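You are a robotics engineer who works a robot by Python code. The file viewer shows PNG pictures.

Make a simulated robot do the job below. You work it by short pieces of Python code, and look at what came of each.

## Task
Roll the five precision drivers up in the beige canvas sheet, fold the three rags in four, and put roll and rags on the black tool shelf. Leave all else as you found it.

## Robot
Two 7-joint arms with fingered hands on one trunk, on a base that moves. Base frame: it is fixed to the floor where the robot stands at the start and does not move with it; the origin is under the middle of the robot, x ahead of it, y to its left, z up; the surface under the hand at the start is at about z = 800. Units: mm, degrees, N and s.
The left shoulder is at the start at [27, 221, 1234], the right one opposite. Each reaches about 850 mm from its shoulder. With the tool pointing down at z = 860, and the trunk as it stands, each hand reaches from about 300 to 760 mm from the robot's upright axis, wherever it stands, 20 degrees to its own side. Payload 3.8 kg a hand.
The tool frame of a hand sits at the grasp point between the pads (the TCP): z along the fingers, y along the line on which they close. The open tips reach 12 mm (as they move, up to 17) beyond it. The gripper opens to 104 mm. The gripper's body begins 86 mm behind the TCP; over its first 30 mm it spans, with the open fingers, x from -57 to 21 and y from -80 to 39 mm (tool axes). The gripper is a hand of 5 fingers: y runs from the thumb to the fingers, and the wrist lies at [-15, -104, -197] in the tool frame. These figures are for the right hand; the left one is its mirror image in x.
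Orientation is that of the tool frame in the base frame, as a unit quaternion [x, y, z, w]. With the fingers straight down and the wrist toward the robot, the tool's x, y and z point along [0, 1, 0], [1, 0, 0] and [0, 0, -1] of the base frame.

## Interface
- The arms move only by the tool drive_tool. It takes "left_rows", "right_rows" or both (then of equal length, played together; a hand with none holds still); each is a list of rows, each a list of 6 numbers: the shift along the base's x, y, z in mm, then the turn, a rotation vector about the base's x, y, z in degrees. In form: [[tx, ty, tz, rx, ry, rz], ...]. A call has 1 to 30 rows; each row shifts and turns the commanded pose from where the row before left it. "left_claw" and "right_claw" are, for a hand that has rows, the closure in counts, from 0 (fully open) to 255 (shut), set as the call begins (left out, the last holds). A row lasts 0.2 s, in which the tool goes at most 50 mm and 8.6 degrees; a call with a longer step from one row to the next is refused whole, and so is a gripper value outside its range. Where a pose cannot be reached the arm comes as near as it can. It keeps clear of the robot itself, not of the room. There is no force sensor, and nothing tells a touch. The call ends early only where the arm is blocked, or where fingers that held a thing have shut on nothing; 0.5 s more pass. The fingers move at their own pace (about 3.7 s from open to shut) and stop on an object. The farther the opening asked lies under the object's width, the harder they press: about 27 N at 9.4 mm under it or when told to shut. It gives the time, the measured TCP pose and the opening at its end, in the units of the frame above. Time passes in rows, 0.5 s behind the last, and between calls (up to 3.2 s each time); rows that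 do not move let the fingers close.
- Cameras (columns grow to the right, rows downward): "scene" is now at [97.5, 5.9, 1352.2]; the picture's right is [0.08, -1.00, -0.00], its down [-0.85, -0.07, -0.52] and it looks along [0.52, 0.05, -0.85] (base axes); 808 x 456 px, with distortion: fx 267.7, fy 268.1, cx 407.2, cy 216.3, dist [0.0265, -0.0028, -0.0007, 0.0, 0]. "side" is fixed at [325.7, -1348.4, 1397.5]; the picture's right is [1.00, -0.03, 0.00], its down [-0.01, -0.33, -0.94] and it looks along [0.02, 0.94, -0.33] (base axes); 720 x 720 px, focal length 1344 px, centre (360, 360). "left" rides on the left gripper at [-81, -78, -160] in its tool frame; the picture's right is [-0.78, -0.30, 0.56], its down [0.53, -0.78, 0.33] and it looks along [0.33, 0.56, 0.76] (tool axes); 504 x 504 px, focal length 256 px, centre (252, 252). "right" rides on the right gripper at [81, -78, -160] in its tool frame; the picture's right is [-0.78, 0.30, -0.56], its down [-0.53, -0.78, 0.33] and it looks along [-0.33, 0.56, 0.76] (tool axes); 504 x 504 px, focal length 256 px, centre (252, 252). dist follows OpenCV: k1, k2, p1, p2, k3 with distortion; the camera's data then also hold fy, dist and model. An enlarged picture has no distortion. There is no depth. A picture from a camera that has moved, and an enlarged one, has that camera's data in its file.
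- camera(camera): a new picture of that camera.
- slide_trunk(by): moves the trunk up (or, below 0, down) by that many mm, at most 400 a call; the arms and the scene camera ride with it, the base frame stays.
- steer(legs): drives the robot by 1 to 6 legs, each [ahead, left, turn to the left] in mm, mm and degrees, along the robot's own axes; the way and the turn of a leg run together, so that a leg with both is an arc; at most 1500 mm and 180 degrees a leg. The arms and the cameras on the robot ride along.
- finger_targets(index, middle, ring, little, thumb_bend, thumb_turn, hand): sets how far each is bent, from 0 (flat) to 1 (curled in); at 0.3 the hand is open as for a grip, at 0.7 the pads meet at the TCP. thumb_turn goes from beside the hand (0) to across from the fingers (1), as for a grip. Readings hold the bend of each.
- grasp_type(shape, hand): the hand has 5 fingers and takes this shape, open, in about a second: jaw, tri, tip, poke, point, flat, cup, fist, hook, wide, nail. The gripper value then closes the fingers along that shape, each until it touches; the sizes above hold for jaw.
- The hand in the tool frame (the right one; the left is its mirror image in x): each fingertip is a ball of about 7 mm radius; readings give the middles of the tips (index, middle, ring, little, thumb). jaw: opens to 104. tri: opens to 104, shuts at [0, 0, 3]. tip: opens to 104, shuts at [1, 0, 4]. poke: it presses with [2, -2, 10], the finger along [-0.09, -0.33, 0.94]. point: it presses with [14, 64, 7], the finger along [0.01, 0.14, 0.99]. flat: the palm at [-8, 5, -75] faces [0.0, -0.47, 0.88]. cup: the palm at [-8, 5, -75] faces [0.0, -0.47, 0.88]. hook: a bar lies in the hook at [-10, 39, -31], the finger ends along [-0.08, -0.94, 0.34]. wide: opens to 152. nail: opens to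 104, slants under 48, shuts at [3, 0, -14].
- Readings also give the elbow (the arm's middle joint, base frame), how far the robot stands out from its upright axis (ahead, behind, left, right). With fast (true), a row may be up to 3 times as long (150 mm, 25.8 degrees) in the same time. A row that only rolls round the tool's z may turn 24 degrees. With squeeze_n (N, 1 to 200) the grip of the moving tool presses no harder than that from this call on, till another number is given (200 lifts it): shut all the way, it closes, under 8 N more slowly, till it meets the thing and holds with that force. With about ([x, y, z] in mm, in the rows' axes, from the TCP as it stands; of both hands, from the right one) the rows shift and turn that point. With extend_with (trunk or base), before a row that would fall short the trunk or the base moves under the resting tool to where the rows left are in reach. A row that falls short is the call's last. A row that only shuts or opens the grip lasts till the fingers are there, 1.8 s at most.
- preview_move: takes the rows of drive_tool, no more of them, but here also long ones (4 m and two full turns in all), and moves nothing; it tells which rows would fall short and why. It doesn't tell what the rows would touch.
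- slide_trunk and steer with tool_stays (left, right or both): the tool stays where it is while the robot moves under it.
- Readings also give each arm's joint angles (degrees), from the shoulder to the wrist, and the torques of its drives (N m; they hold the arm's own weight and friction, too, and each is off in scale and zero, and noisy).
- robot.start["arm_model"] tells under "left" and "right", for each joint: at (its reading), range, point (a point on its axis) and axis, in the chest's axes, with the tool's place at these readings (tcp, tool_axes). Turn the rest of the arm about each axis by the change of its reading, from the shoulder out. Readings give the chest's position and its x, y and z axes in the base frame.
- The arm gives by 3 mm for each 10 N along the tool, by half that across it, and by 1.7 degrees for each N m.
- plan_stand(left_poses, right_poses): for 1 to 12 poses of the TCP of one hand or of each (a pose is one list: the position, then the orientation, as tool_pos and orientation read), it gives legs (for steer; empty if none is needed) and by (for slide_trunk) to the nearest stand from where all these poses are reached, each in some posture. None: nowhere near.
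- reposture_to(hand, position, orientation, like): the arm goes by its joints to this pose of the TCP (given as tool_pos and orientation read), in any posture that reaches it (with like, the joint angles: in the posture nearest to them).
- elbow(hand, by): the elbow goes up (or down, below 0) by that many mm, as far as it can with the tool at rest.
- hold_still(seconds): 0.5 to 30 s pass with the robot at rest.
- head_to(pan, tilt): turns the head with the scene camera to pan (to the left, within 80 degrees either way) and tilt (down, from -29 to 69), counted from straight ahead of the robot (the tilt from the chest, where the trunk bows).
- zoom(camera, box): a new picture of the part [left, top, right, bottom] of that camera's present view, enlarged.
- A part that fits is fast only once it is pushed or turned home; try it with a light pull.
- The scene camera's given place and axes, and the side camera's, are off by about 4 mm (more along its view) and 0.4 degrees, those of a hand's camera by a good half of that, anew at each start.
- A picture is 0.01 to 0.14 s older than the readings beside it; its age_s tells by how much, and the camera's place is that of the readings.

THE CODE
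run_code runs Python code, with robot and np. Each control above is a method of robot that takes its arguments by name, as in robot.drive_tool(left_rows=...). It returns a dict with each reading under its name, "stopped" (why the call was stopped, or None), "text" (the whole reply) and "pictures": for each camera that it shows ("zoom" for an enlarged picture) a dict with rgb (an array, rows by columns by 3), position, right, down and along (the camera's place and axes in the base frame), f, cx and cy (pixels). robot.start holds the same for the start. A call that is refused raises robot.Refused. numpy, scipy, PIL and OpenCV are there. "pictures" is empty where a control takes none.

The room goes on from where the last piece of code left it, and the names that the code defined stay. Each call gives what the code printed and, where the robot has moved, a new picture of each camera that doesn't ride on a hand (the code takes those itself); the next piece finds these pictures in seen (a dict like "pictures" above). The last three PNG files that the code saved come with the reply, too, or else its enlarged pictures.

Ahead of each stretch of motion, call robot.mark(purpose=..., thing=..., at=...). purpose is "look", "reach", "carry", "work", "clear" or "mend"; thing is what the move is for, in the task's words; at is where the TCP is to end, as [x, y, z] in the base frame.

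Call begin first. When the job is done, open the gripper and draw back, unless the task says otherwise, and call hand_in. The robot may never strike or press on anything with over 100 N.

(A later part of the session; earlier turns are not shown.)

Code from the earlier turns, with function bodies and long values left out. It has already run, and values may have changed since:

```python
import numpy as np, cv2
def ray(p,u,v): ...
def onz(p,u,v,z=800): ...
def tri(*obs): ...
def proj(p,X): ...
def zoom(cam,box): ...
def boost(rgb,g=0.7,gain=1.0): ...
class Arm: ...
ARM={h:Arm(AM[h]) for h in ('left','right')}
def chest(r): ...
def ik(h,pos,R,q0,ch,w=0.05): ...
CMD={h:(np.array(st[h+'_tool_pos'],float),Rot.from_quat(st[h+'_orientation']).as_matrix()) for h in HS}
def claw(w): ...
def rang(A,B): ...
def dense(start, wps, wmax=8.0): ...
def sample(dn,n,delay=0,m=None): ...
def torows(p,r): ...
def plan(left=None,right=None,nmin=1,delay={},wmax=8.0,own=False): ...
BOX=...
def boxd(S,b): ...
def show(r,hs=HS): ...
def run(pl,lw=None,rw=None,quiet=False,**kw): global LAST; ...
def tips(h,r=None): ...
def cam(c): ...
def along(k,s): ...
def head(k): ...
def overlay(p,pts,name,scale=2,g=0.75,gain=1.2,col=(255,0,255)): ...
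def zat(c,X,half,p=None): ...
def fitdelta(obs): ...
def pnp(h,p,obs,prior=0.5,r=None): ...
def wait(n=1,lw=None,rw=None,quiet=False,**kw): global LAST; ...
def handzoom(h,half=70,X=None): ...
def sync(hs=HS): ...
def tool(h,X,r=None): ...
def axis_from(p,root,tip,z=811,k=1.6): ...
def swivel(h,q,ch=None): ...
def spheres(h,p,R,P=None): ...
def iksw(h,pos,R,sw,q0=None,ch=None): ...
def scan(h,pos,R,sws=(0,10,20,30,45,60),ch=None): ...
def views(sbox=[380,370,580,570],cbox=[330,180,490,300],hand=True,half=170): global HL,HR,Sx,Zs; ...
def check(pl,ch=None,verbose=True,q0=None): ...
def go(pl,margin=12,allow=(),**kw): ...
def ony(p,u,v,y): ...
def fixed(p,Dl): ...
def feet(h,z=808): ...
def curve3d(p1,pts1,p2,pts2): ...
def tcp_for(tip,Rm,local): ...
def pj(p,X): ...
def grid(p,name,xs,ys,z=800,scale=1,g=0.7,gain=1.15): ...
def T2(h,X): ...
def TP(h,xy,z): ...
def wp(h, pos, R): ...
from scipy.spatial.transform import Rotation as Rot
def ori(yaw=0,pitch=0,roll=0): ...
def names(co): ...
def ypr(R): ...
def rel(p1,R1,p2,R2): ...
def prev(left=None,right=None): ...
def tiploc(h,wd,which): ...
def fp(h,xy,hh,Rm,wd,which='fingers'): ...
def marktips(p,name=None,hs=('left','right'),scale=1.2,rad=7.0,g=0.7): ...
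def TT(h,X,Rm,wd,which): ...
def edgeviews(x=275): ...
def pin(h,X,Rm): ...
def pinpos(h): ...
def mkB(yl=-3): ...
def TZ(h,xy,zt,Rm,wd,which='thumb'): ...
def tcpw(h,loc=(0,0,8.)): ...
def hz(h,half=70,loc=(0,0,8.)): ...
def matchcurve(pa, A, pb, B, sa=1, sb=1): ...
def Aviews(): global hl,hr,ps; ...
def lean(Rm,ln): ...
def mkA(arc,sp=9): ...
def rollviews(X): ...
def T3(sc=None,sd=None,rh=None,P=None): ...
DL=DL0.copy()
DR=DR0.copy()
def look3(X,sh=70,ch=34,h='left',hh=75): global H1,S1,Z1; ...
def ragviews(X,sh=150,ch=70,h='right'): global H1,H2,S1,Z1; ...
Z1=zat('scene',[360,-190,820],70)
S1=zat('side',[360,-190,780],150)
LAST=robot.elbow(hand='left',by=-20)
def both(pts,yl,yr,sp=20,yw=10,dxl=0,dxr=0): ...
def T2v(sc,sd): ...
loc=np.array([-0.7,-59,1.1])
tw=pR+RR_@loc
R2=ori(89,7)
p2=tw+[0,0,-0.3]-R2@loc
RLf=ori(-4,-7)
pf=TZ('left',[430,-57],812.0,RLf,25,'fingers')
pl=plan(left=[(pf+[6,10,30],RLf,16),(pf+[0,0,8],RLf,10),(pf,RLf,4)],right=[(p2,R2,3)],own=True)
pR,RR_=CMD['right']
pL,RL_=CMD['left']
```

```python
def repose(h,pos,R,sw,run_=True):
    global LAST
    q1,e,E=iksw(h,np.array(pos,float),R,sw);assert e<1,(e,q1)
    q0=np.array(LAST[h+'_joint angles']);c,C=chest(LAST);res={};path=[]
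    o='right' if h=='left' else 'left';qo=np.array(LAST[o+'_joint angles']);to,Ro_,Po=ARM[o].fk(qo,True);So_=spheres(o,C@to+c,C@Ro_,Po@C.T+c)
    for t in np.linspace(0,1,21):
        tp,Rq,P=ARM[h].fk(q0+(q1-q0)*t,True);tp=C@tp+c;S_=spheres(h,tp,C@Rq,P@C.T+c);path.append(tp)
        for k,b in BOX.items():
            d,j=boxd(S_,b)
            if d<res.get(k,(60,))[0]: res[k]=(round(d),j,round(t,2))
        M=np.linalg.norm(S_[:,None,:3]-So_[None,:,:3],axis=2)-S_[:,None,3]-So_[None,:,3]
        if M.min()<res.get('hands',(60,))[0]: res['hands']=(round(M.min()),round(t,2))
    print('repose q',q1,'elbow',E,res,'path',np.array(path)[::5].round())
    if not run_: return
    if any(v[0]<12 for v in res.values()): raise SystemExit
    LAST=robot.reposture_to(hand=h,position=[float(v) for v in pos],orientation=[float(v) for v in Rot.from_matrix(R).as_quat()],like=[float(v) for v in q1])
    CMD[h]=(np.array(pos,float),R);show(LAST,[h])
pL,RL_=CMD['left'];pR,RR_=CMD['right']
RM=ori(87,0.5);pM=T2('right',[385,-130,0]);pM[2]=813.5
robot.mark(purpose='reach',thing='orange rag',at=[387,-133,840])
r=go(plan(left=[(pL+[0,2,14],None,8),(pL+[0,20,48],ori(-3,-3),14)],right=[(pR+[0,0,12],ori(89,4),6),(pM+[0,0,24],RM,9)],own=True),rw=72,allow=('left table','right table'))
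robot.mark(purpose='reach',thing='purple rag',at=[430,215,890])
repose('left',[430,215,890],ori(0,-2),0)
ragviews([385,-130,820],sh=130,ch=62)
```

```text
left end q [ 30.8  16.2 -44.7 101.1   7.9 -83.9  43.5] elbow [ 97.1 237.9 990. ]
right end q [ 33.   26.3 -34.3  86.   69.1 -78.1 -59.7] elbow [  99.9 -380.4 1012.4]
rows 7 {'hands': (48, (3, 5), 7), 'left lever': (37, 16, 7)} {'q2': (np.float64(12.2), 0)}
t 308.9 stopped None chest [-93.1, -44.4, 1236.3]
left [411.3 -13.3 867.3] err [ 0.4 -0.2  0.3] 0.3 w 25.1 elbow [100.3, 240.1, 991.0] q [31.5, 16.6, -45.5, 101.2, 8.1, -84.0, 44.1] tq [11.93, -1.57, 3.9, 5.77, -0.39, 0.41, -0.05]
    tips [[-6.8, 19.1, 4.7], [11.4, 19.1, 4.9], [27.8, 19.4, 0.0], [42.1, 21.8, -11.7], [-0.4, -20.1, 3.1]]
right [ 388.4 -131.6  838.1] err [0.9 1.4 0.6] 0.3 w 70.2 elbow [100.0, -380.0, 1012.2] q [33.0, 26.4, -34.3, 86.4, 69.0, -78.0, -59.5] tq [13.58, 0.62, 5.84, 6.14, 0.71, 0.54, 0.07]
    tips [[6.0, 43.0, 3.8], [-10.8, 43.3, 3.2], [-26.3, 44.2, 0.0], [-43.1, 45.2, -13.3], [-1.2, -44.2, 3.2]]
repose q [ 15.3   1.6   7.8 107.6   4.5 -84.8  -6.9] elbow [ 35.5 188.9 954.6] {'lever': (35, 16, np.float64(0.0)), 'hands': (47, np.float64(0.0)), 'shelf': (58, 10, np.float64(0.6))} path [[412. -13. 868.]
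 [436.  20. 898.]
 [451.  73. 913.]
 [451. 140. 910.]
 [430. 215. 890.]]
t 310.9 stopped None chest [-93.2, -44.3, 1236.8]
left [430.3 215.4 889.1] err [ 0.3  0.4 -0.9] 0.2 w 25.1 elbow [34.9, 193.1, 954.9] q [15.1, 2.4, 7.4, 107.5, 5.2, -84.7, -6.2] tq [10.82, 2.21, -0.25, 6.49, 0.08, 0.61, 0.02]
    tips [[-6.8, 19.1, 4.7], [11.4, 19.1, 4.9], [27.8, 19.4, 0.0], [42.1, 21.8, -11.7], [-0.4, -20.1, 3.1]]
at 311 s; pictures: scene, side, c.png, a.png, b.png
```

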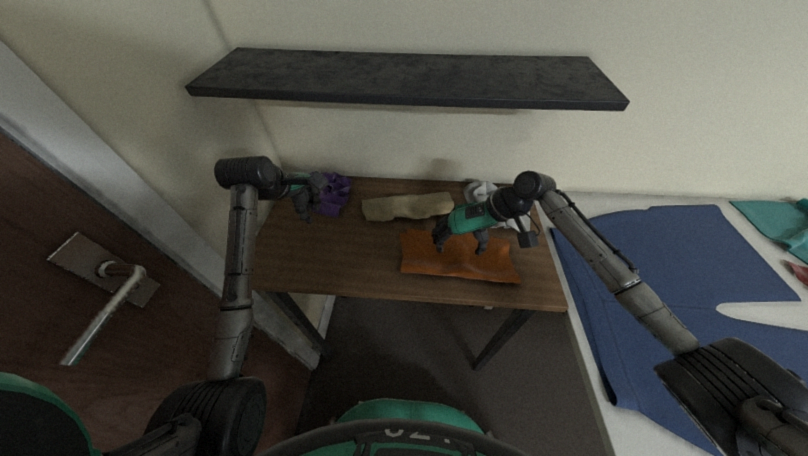

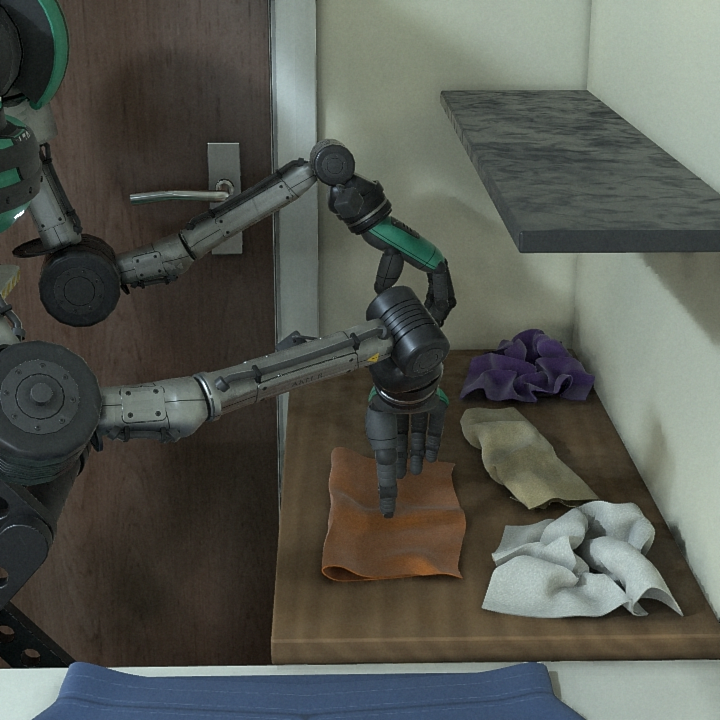

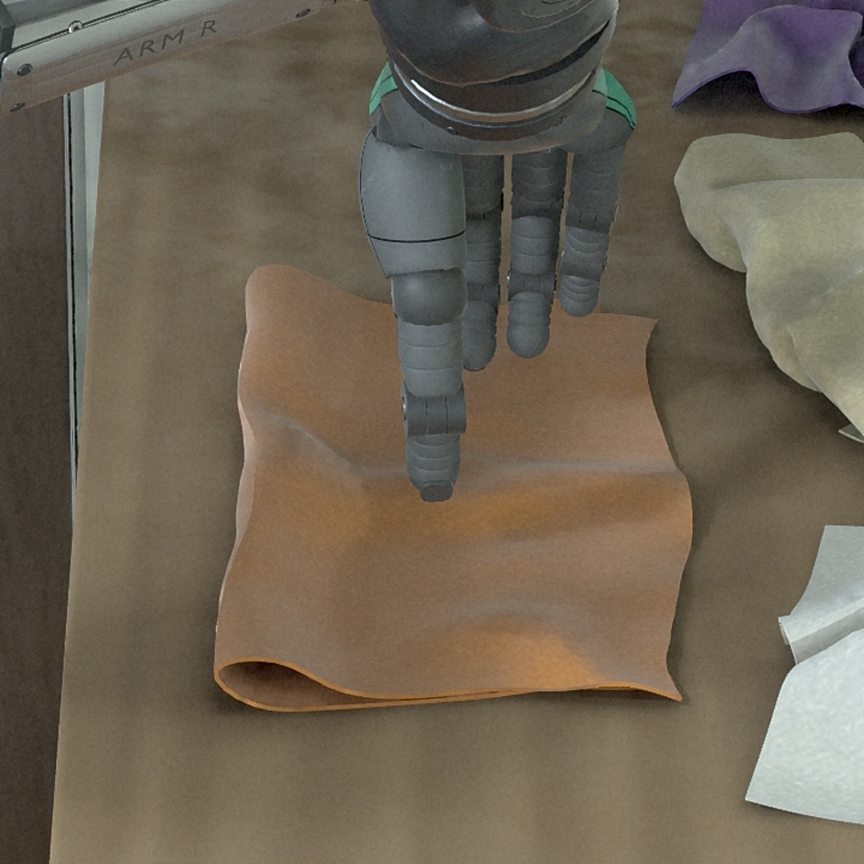

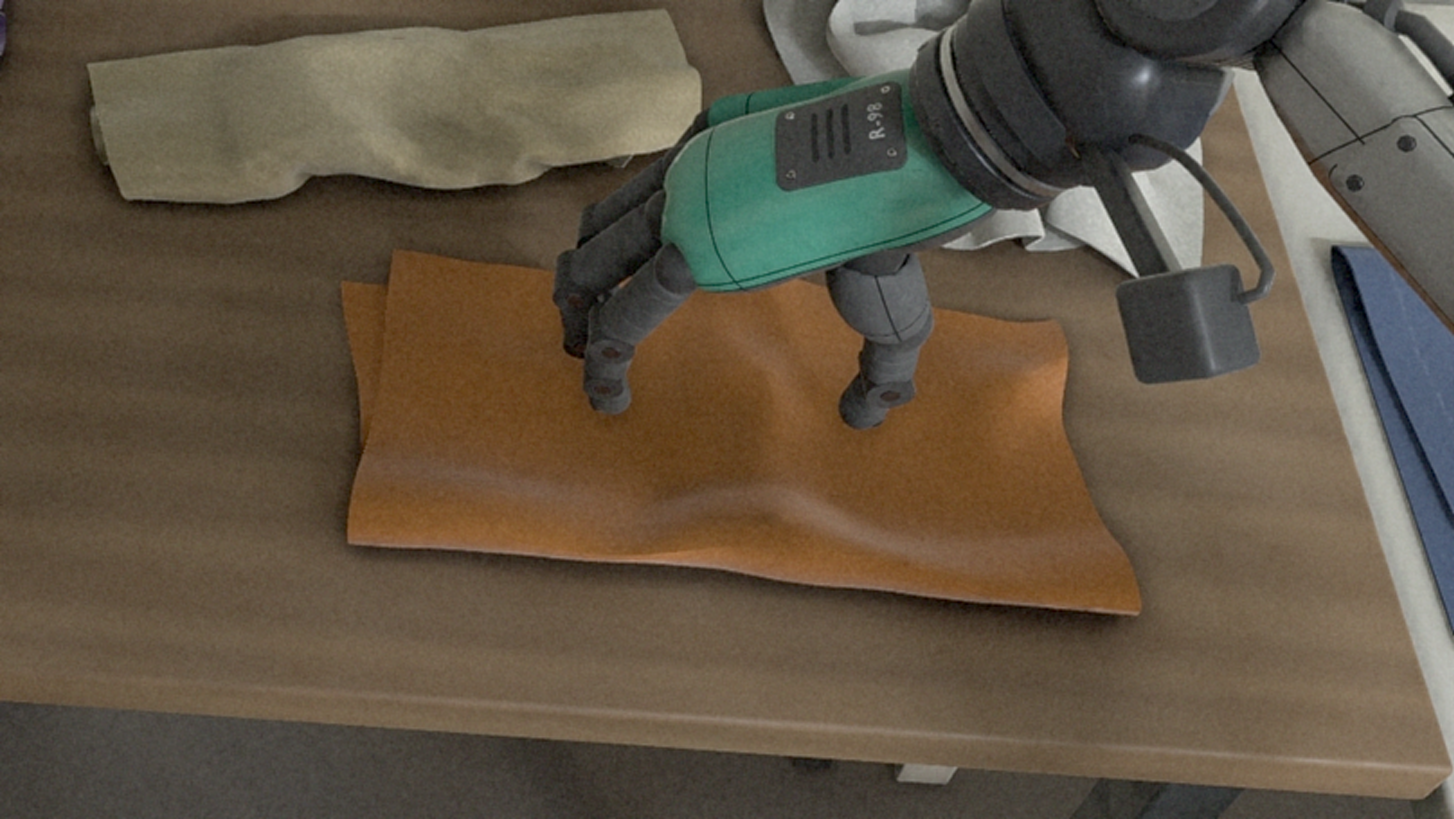

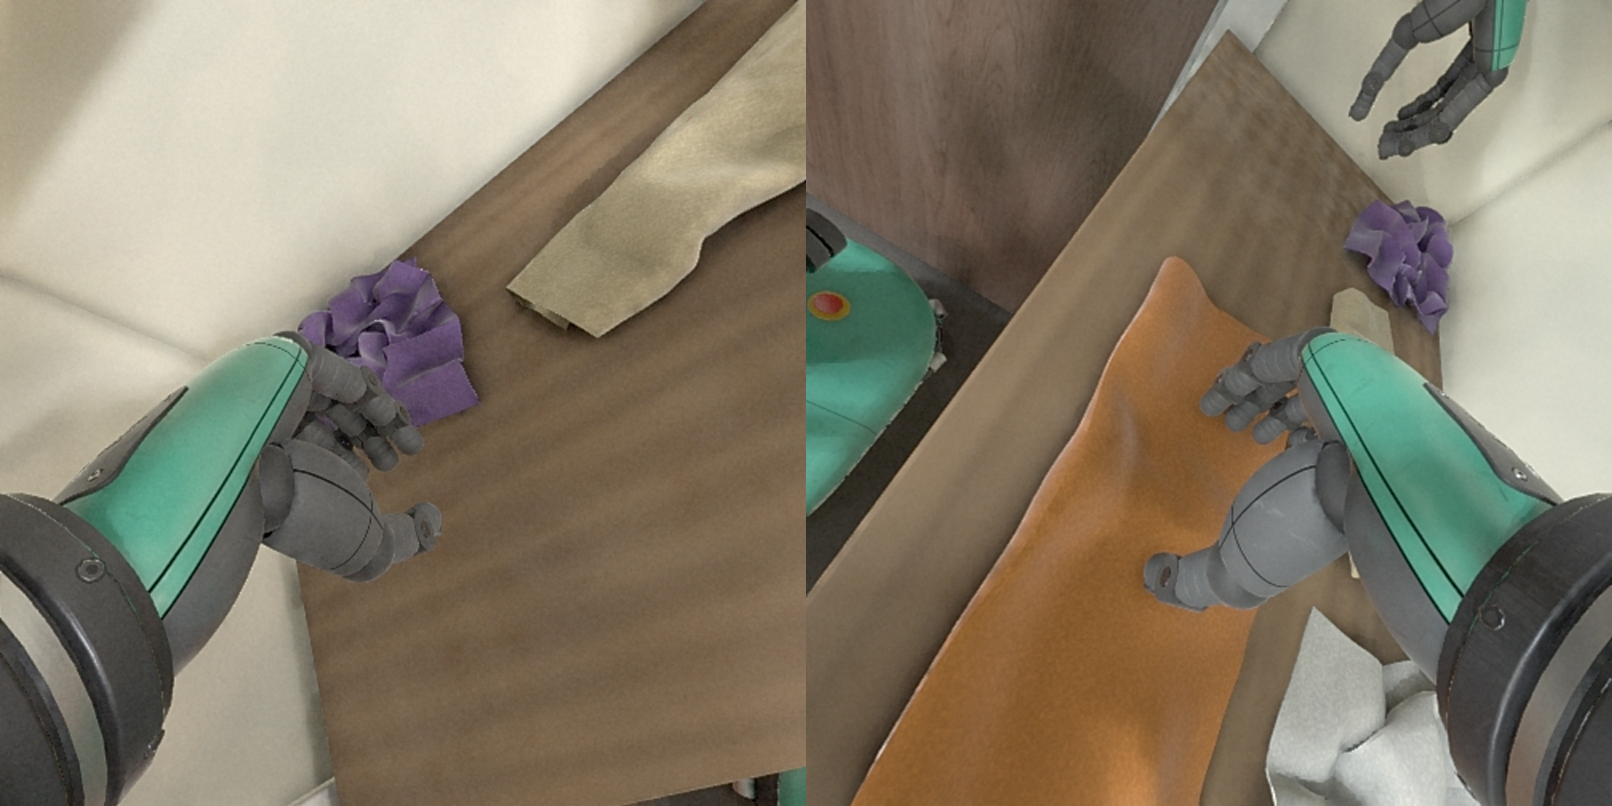

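```python
FLl=onz(Z1,342/1.8,282/1.8,801);FLt=T2v((394,250),(657,320))[0];NL=onz(Z1,348/1.8,542/1.8,813);NR=T2v((1140,612),(215,675))[0];FR=onz(S1,682/1.2,700/1.2,802)
print(FLl,FLt,NL,NR,FR)
Lm=((FLl+FLt)/2+NL)/2;Rm_=(NR+FR)/2;c=(Lm+Rm_)/2;ax=np.degrees(np.arctan2(Lm[1]-Rm_[1],Lm[0]-Rm_[0]));print(c,ax)
RM=ori(ax,0.8);pM=T2('right',[c[0]-3.5,c[1]+0.5,0]);pM[2]=812.8
r=go(plan(right=[(pM+[0,0,10],RM,8),(pM,RM,5)]),allow=('right table',))
robot.mark(purpose='work',thing='orange rag',at=[387,-132,850])
r=wait(13,rw=0,squeeze_n=20)
r=go(plan(right=[(pM+[0,0,22],RM,7)]),allow=('right table',))
ragviews([385,-130,830],sh=130,ch=62)
```

```text
[446.4  17.6 801. ] [465.4  -1.6 799. ] [325.7   3.5 813. ] [ 320.  -264.7  811.8] [ 447.6 -264.3  802. ]
[ 387.3 -129.4  806.7] 88.5228919471609
right end q [ 32.3  25.3 -35.1  82.3  69.4 -76.3 -64.1] elbow [  98.4 -374.9 1008.8]
rows 5 {} {}
t 312.3 stopped None chest [-94.0, -43.8, 1236.9]
right [ 386.9 -130.2  816.5] err [0.6 1.7 3.7] 0.5 w 70.3 elbow [97.9, -375.1, 1008.9] q [32.3, 25.3, -35.0, 83.0, 69.2, -76.2, -63.4] tq [10.71, 2.3, 4.93, 4.24, 0.22, 0.34, -0.04]
    tips [[6.0, 43.0, 3.8], [-10.8, 43.3, 3.2], [-26.3, 44.2, 0.0], [-43.1, 45.2, -13.3], [1.2, -45.1, 2.8]]
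t 318.2 stopped None chest [-94.1, -43.8, 1236.8]
right [ 386.8 -130.5  818.1] err [0.5 1.4 5.3] 0.6 w 0.0 elbow [97.9, -375.9, 1009.0] q [32.3, 25.5, -35.0, 83.3, 69.2, -76.3, -63.2] tq [9.28, 1.8, 3.03, 3.21, -0.03, 0.11, -0.05]
    tips [[6.6, 2.8, 4.2], [-11.0, 4.7, 4.1], [-26.1, 0.5, 0.3], [-42.3, 2.2, -12.0], [0.1, -12.3, 3.7]]
right end q [ 33.2  26.1 -34.6  85.   69.9 -78.4 -61.7] elbow [ 100.6 -378.6 1013.1]
rows 5 {} {}
t 319.5 stopped None chest [-93.0, -43.7, 1236.7]
right [ 386.4 -131.   835.6] err [0.1 0.9 0.8] 0.5 w 0.0 elbow [100.1, -378.9, 1012.0] q [33.0, 26.2, -34.5, 85.8, 69.4, -78.2, -60.9] tq [14.1, 0.85, 6.18, 5.63, 0.82, 0.42, -0.01]
    tips [[6.6, 2.8, 4.2], [-11.0, 4.7, 4.1], [-27.5, 0.2, 0.0], [-42.3, 2.2, -12.0], [0.2, -11.3, 3.1]]
at 320 s; pictures: scene, side, c.png, a.png, b.png
```

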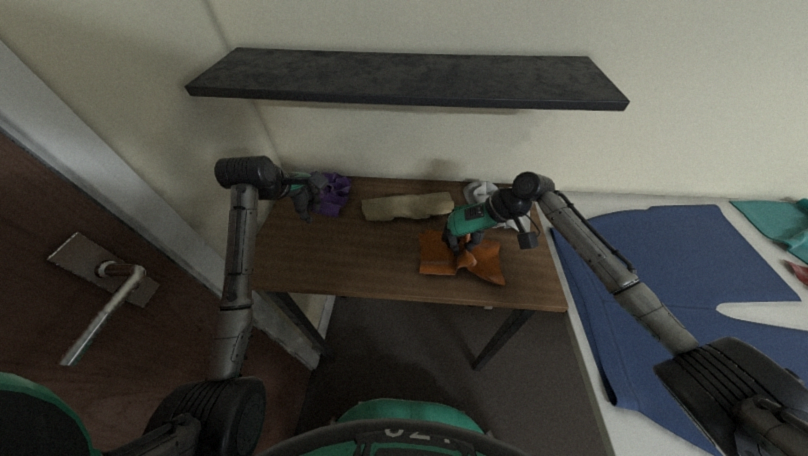

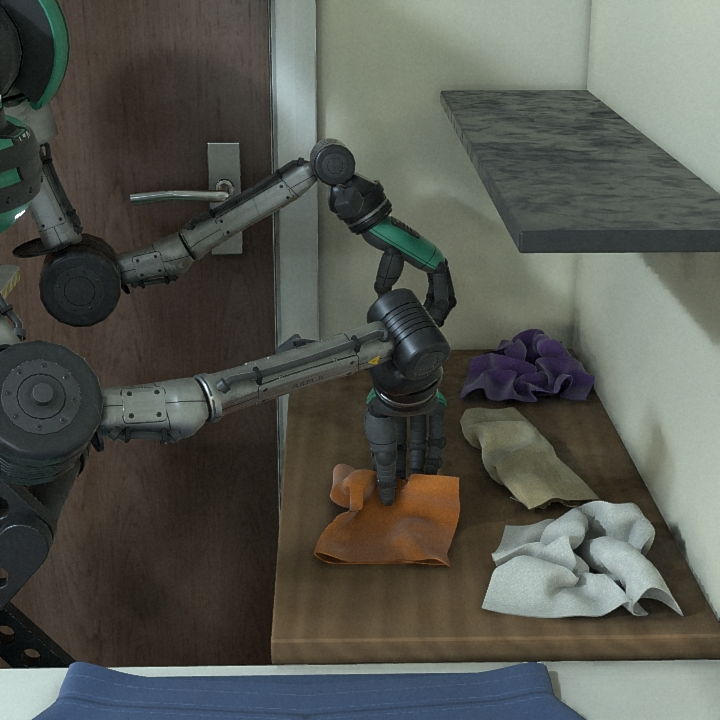

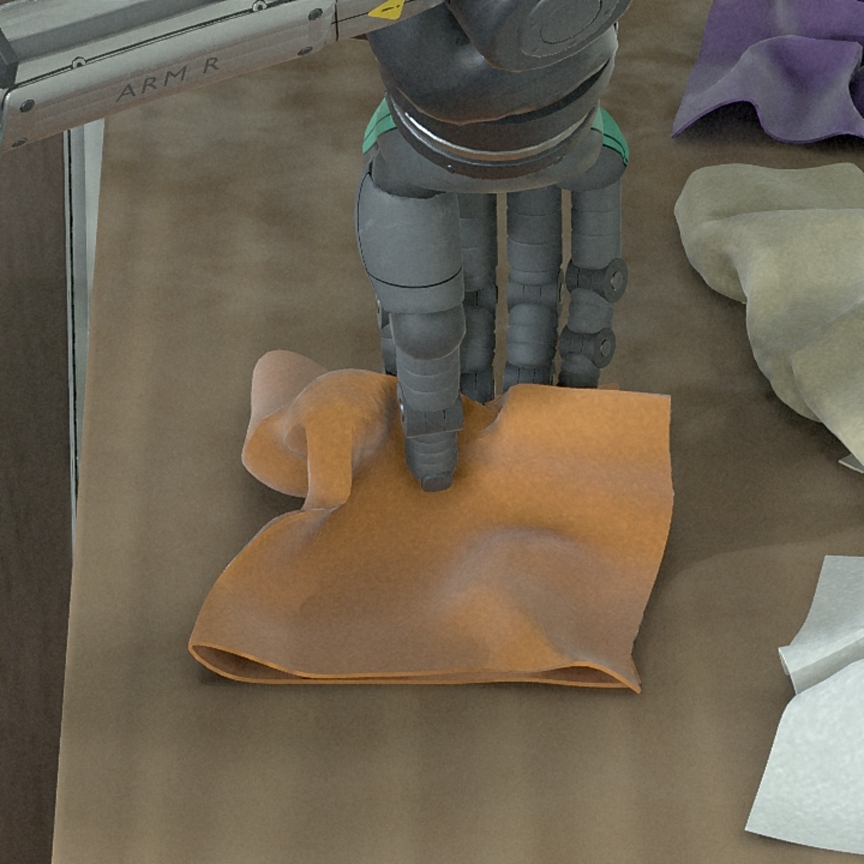

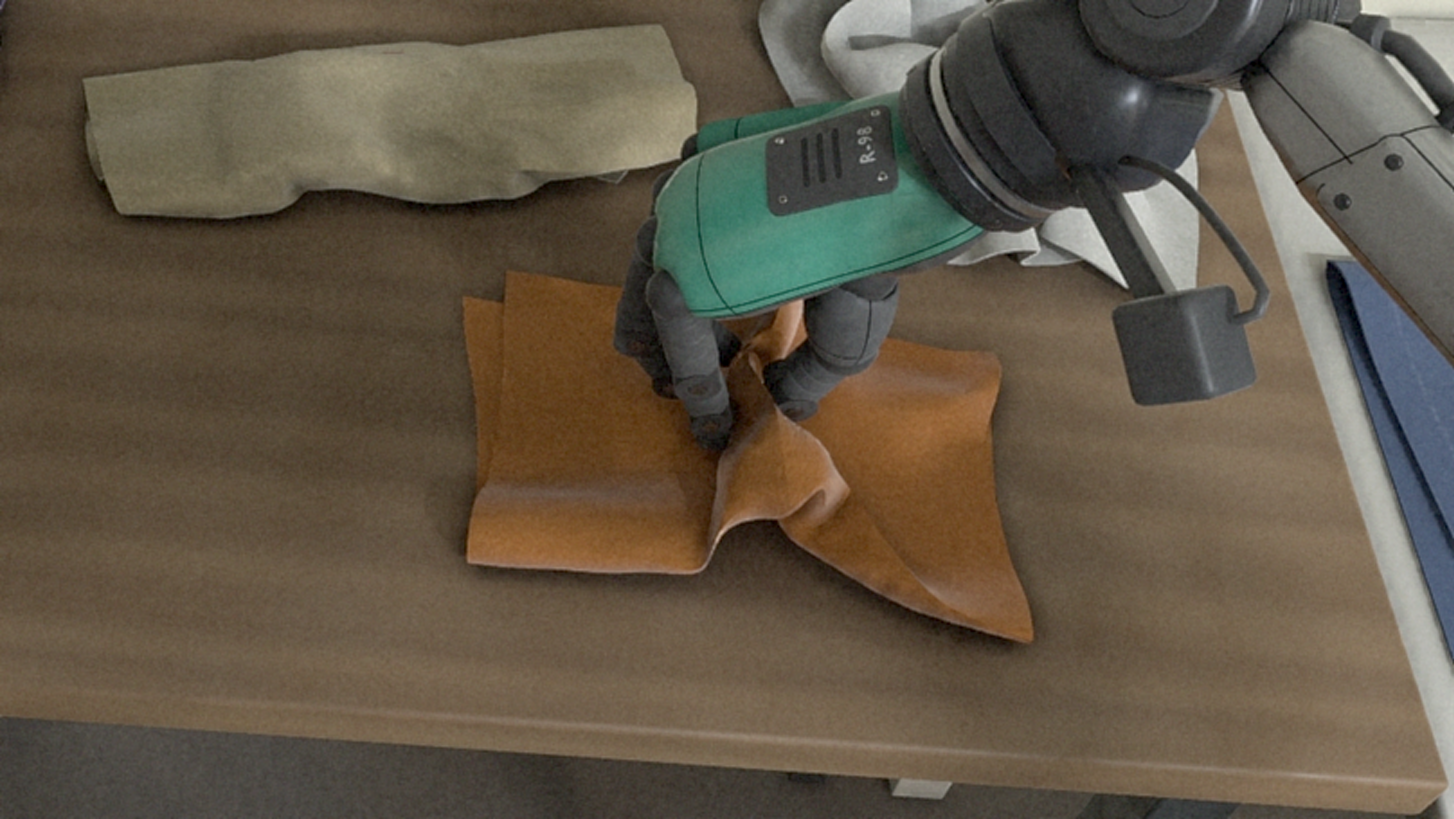

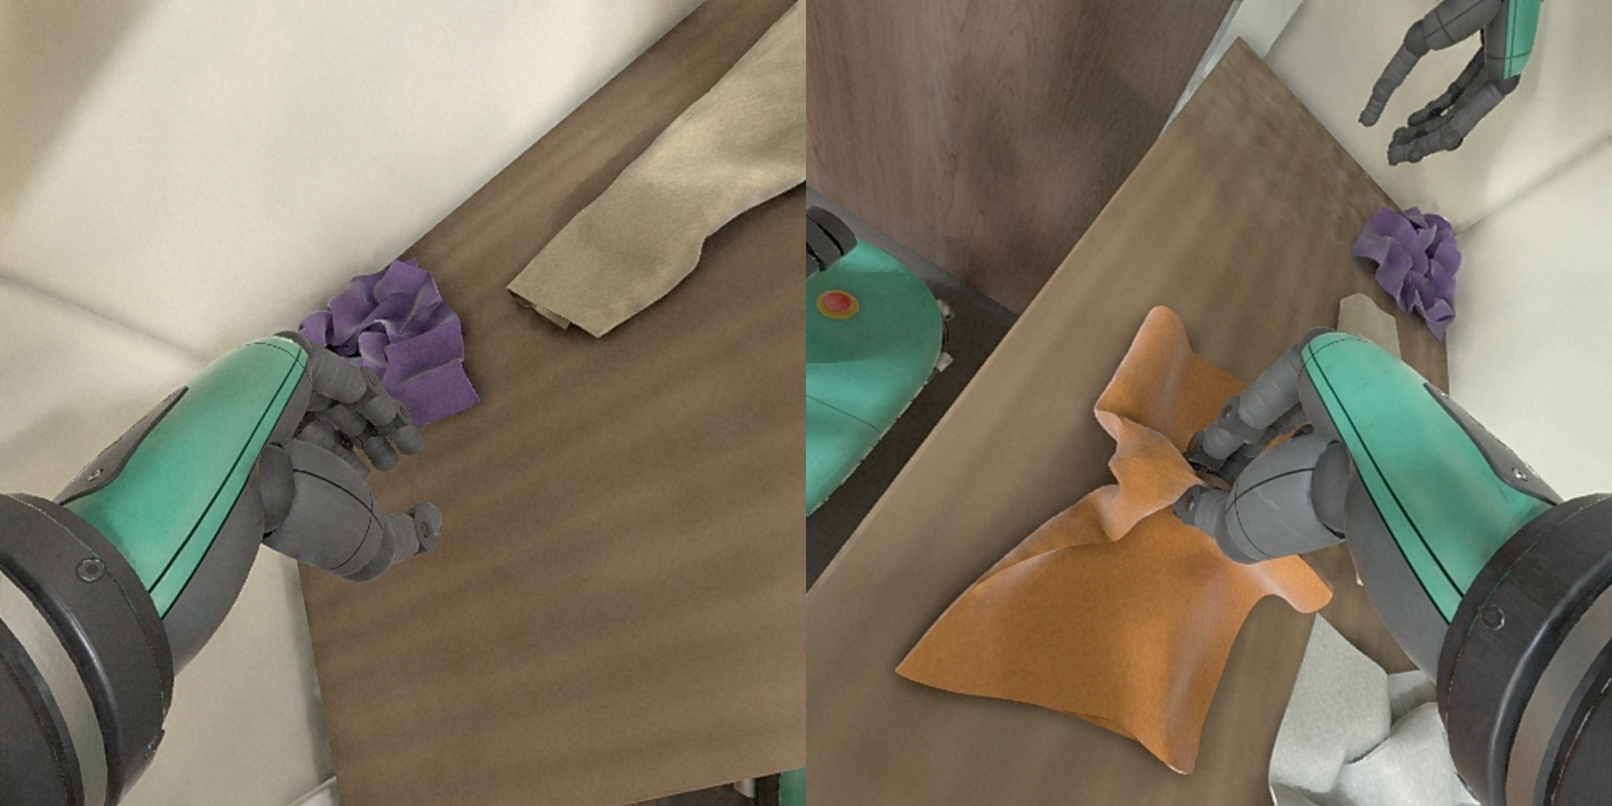

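```python
r=go(plan(right=[(pM+[0,0,62],RM,12)]),quiet=True)
ragviews([385,-130,840],sh=130,ch=62)
```

```text
right end q [ 35.1  27.3 -33.3  89.8  71.  -82.2 -57.2] elbow [ 107.3 -384.8 1020.4]
rows 5 {} {}
at 321 s; pictures: scene, side, c.png, a.png, b.png
```

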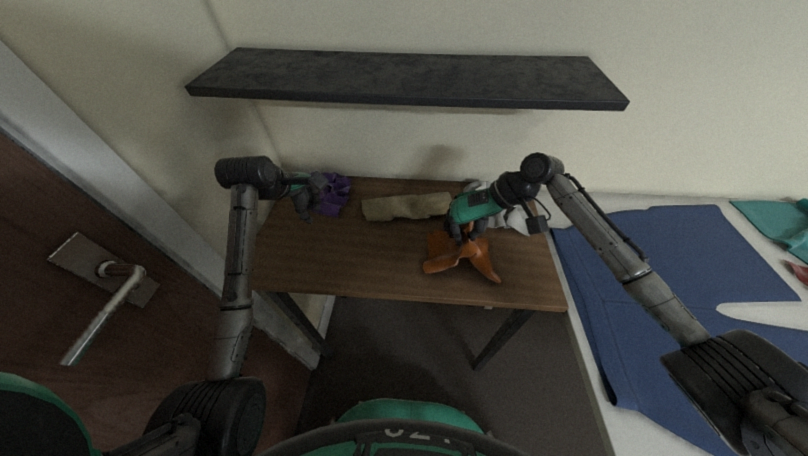

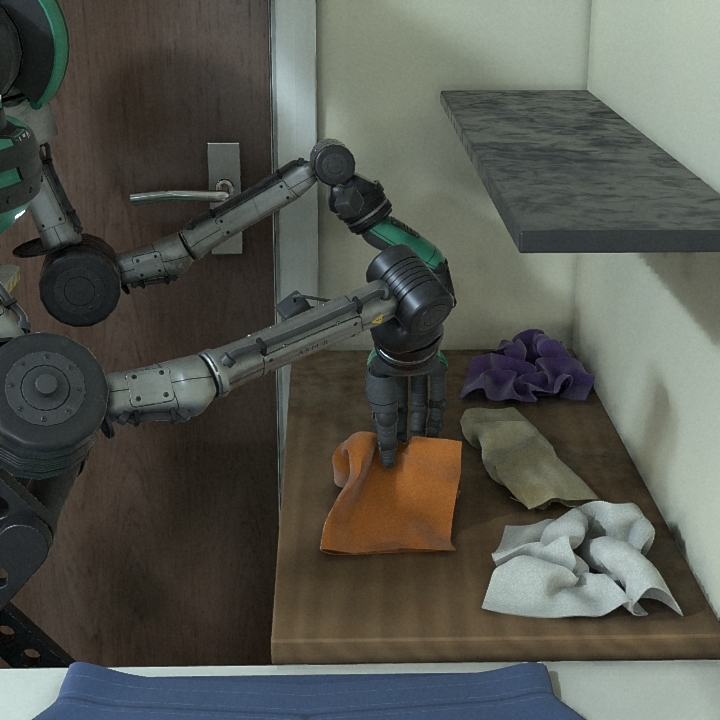

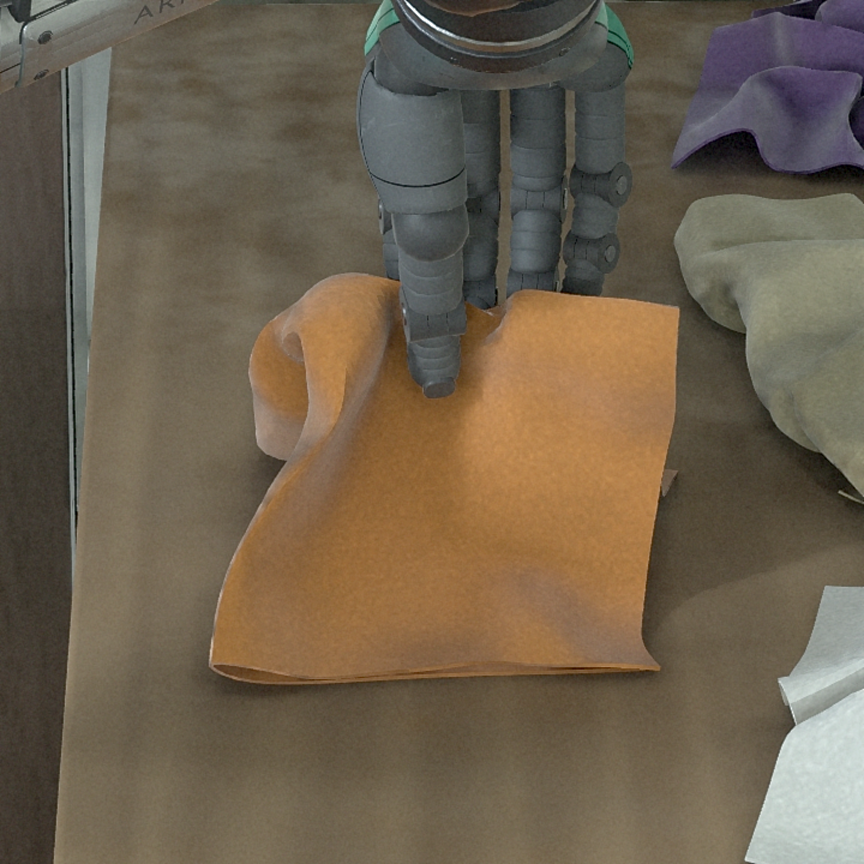

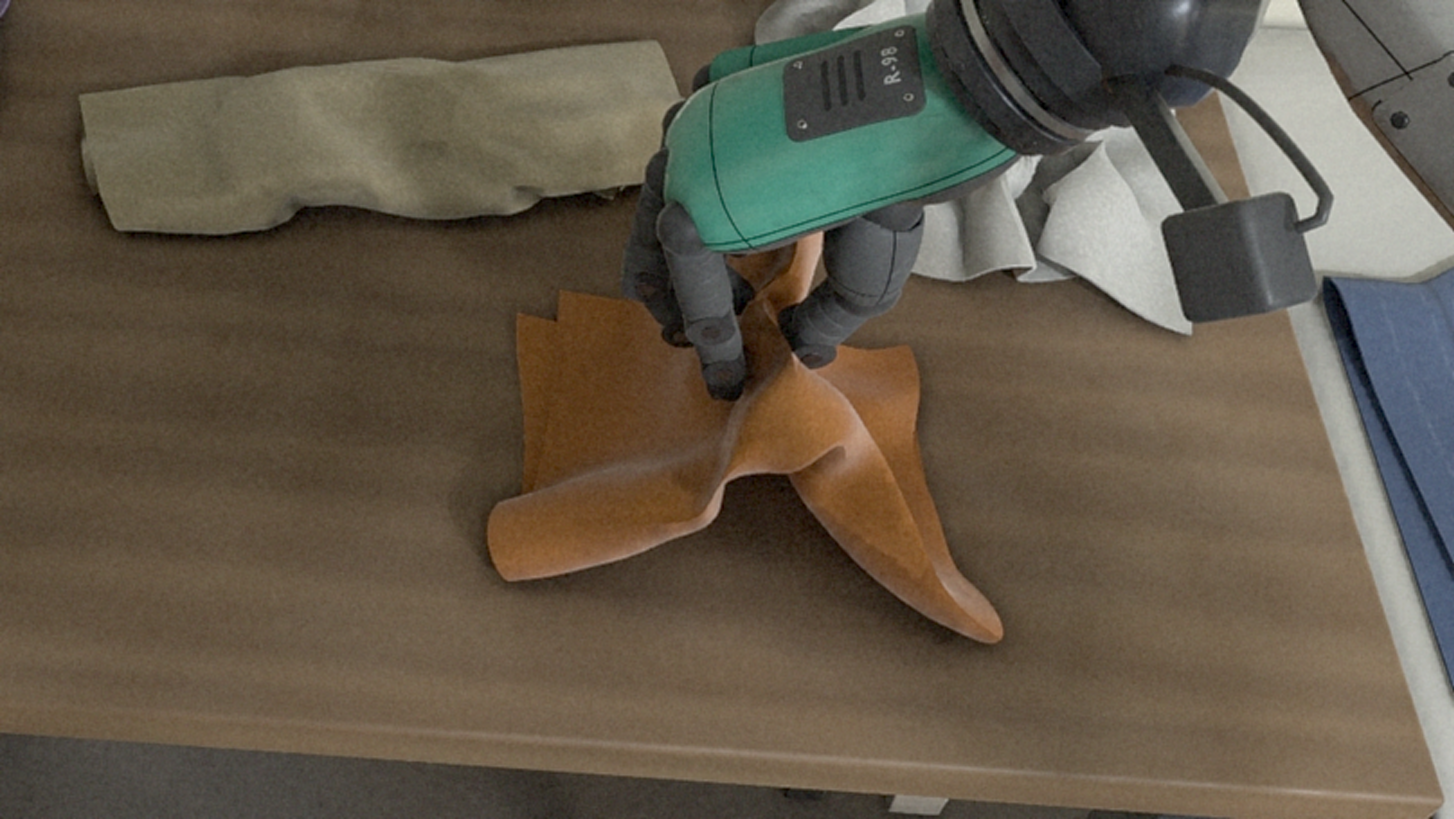

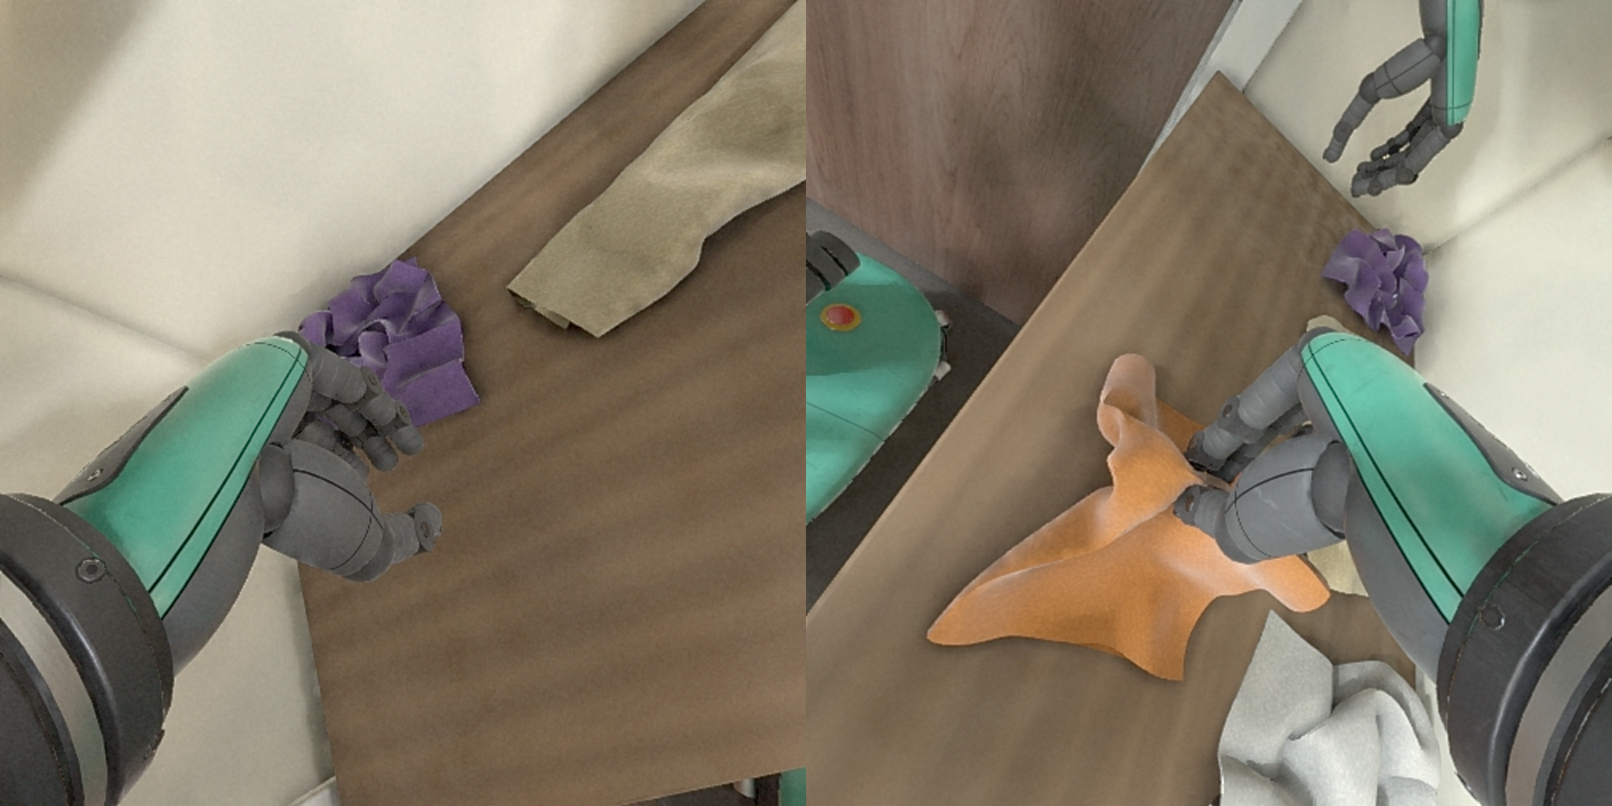

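```python
Ra=ori(88,32)
r=go(plan(right=[(pin('right',[380,-150,905],ori(88,14)),ori(88,14),14),(pin('right',[374,-195,918],Ra),Ra,14)]))
ragviews([375,-170,860],sh=130,ch=62)
```

```text
right end q [ 22.8  31.2 -10.1  85.4 101.1 -86.1 -77.6] elbow [  57.6 -412.  1006.2]
rows 8 {} {}
t 322.9 stopped None chest [-93.0, -43.9, 1236.7]
right [ 376.4 -199.   928.4] err [-0.1  0.3  1. ] 0.4 w 0.0 elbow [55.8, -415.1, 1007.0] q [22.7, 31.8, -10.6, 86.0, 101.5, -85.2, -77.2] tq [12.43, 5.2, 5.37, 5.66, 1.12, 0.3, 0.07]
    tips [[6.6, 2.8, 4.2], [-11.0, 4.7, 4.1], [-27.4, 1.6, 0.7], [-42.3, 2.2, -12.0], [0.2, -11.3, 3.1]]
at 323 s; pictures: scene, side, c.png, a.png, b.png
```

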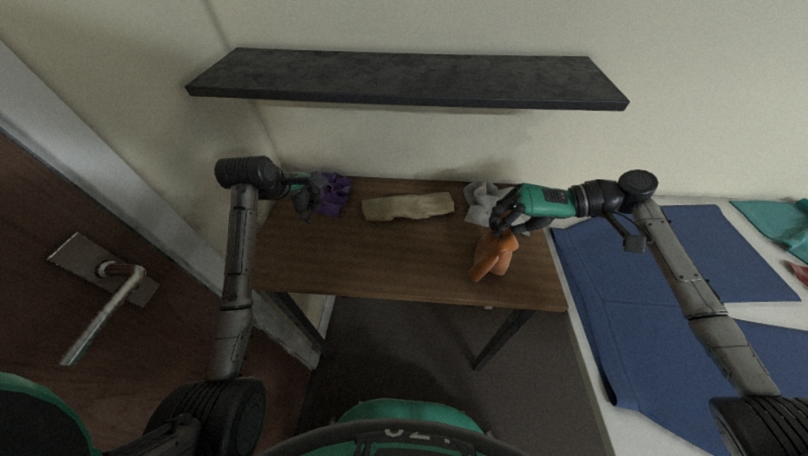

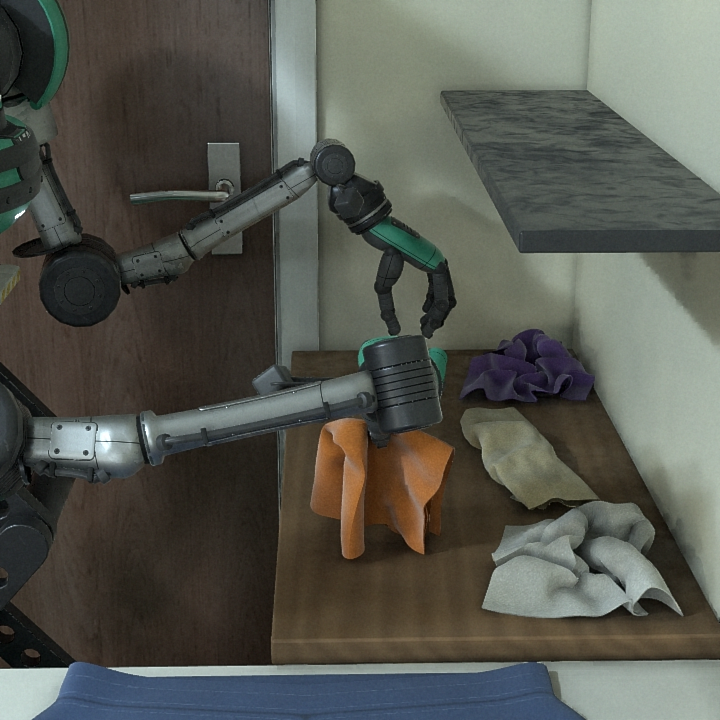

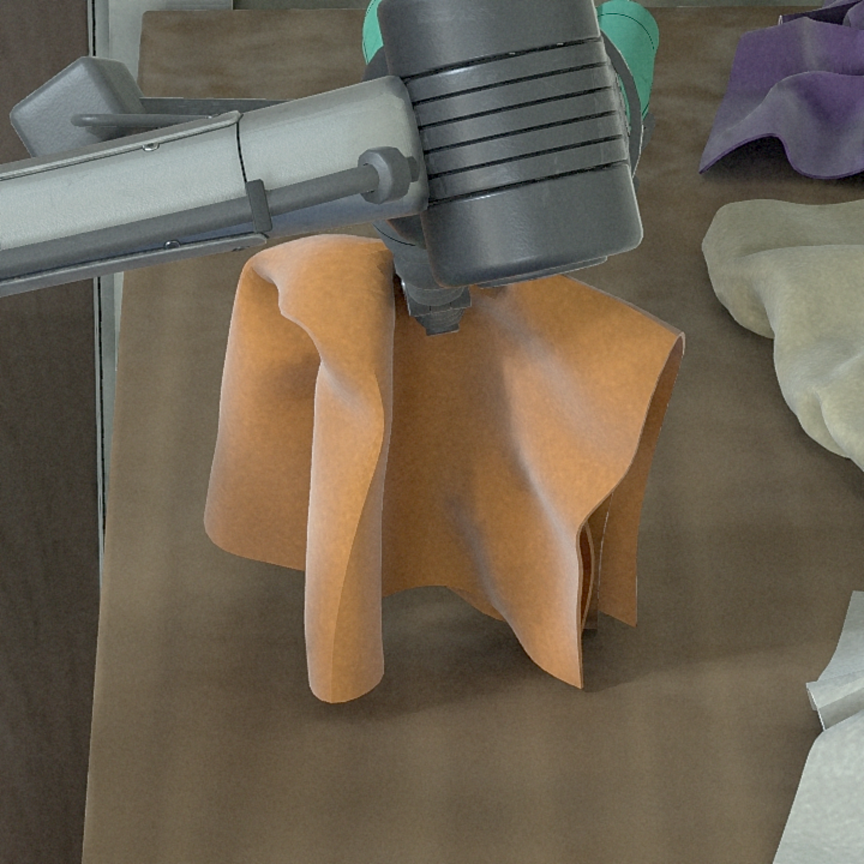

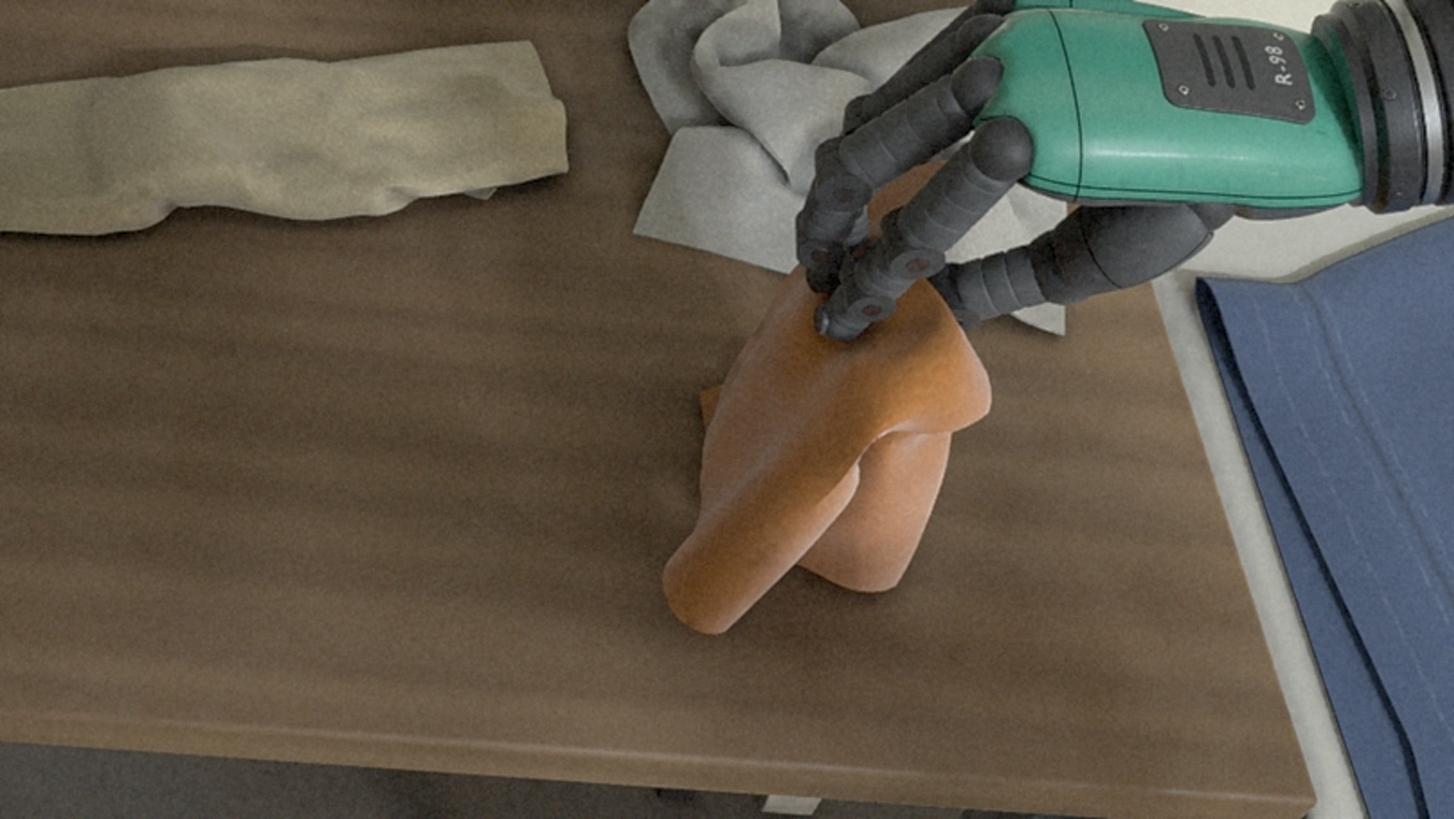

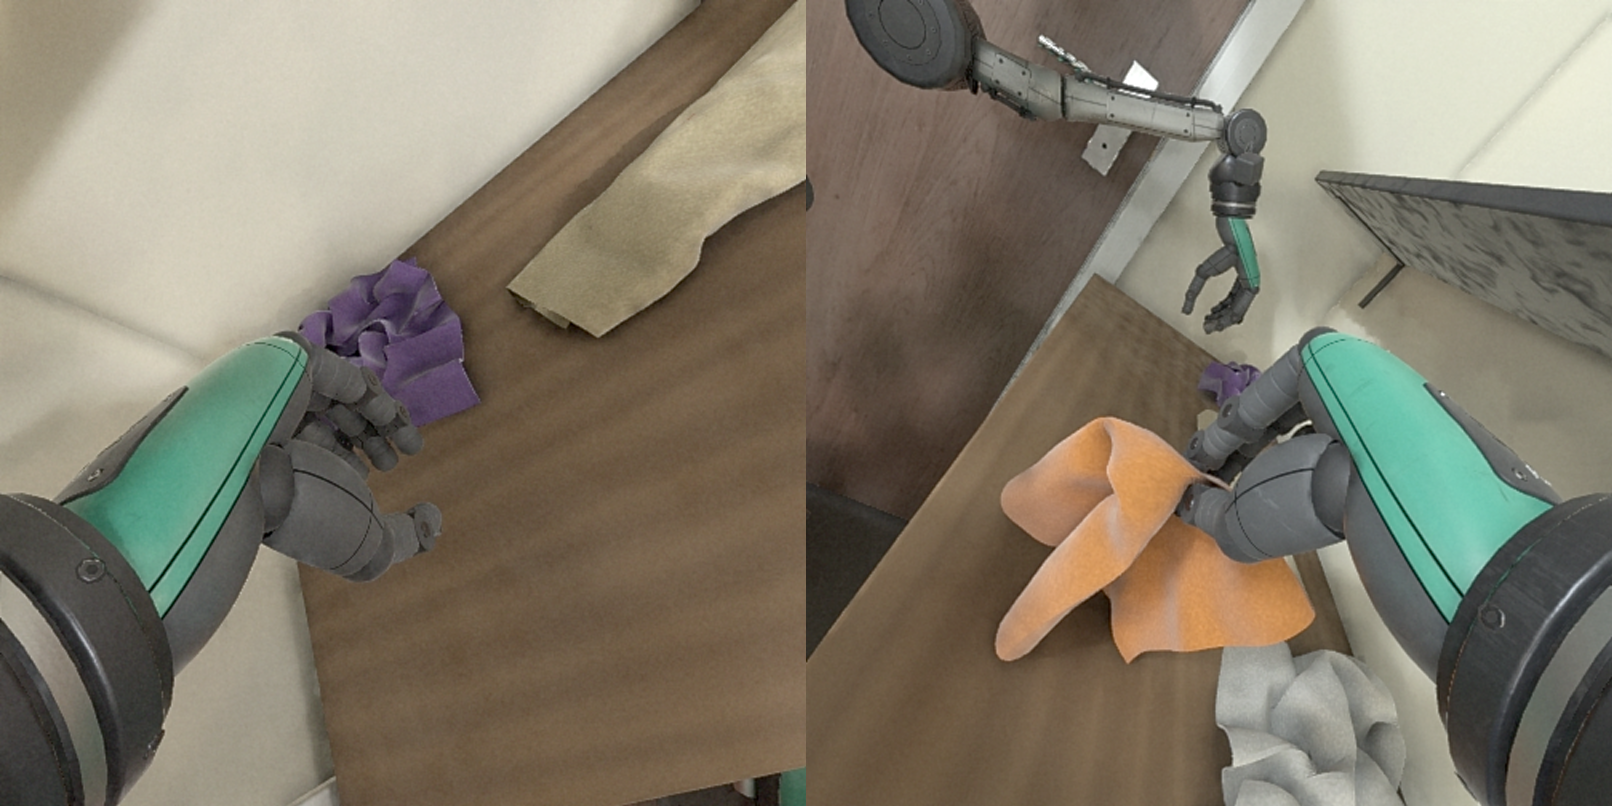

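```python
Ra=ori(88,-18)
robot.mark(purpose='work',thing='orange rag',at=[374,-290,935])
r=go(plan(right=[(pin('right',[374,-285,926],Ra),Ra,14)]))
ragviews([375,-260,860],sh=130,ch=62)
```

```text
right end q [ 39.5  42.6 -29.6  97.3  70.4 -98.3 -56.2] elbow [  99.3 -452.2 1067.9]
rows 8 {'right shelf': (37, 11, 8)} {}
t 325.4 stopped None chest [-92.9, -43.8, 1236.7]
right [ 376.9 -286.   936. ] err [ 0.3 -0.2  1. ] 0.4 w 0.0 elbow [100.0, -454.0, 1069.9] q [40.0, 43.0, -30.2, 97.4, 70.7, -98.0, -55.7] tq [13.61, 5.01, 7.38, 3.8, 0.4, 0.31, -0.02]
    tips [[6.6, 2.8, 4.2], [-11.0, 4.7, 4.1], [-27.4, 1.6, 0.7], [-42.3, 2.2, -12.0], [0.2, -11.3, 3.1]]
at 327 s; pictures: scene, side, c.png, a.png, b.png
```

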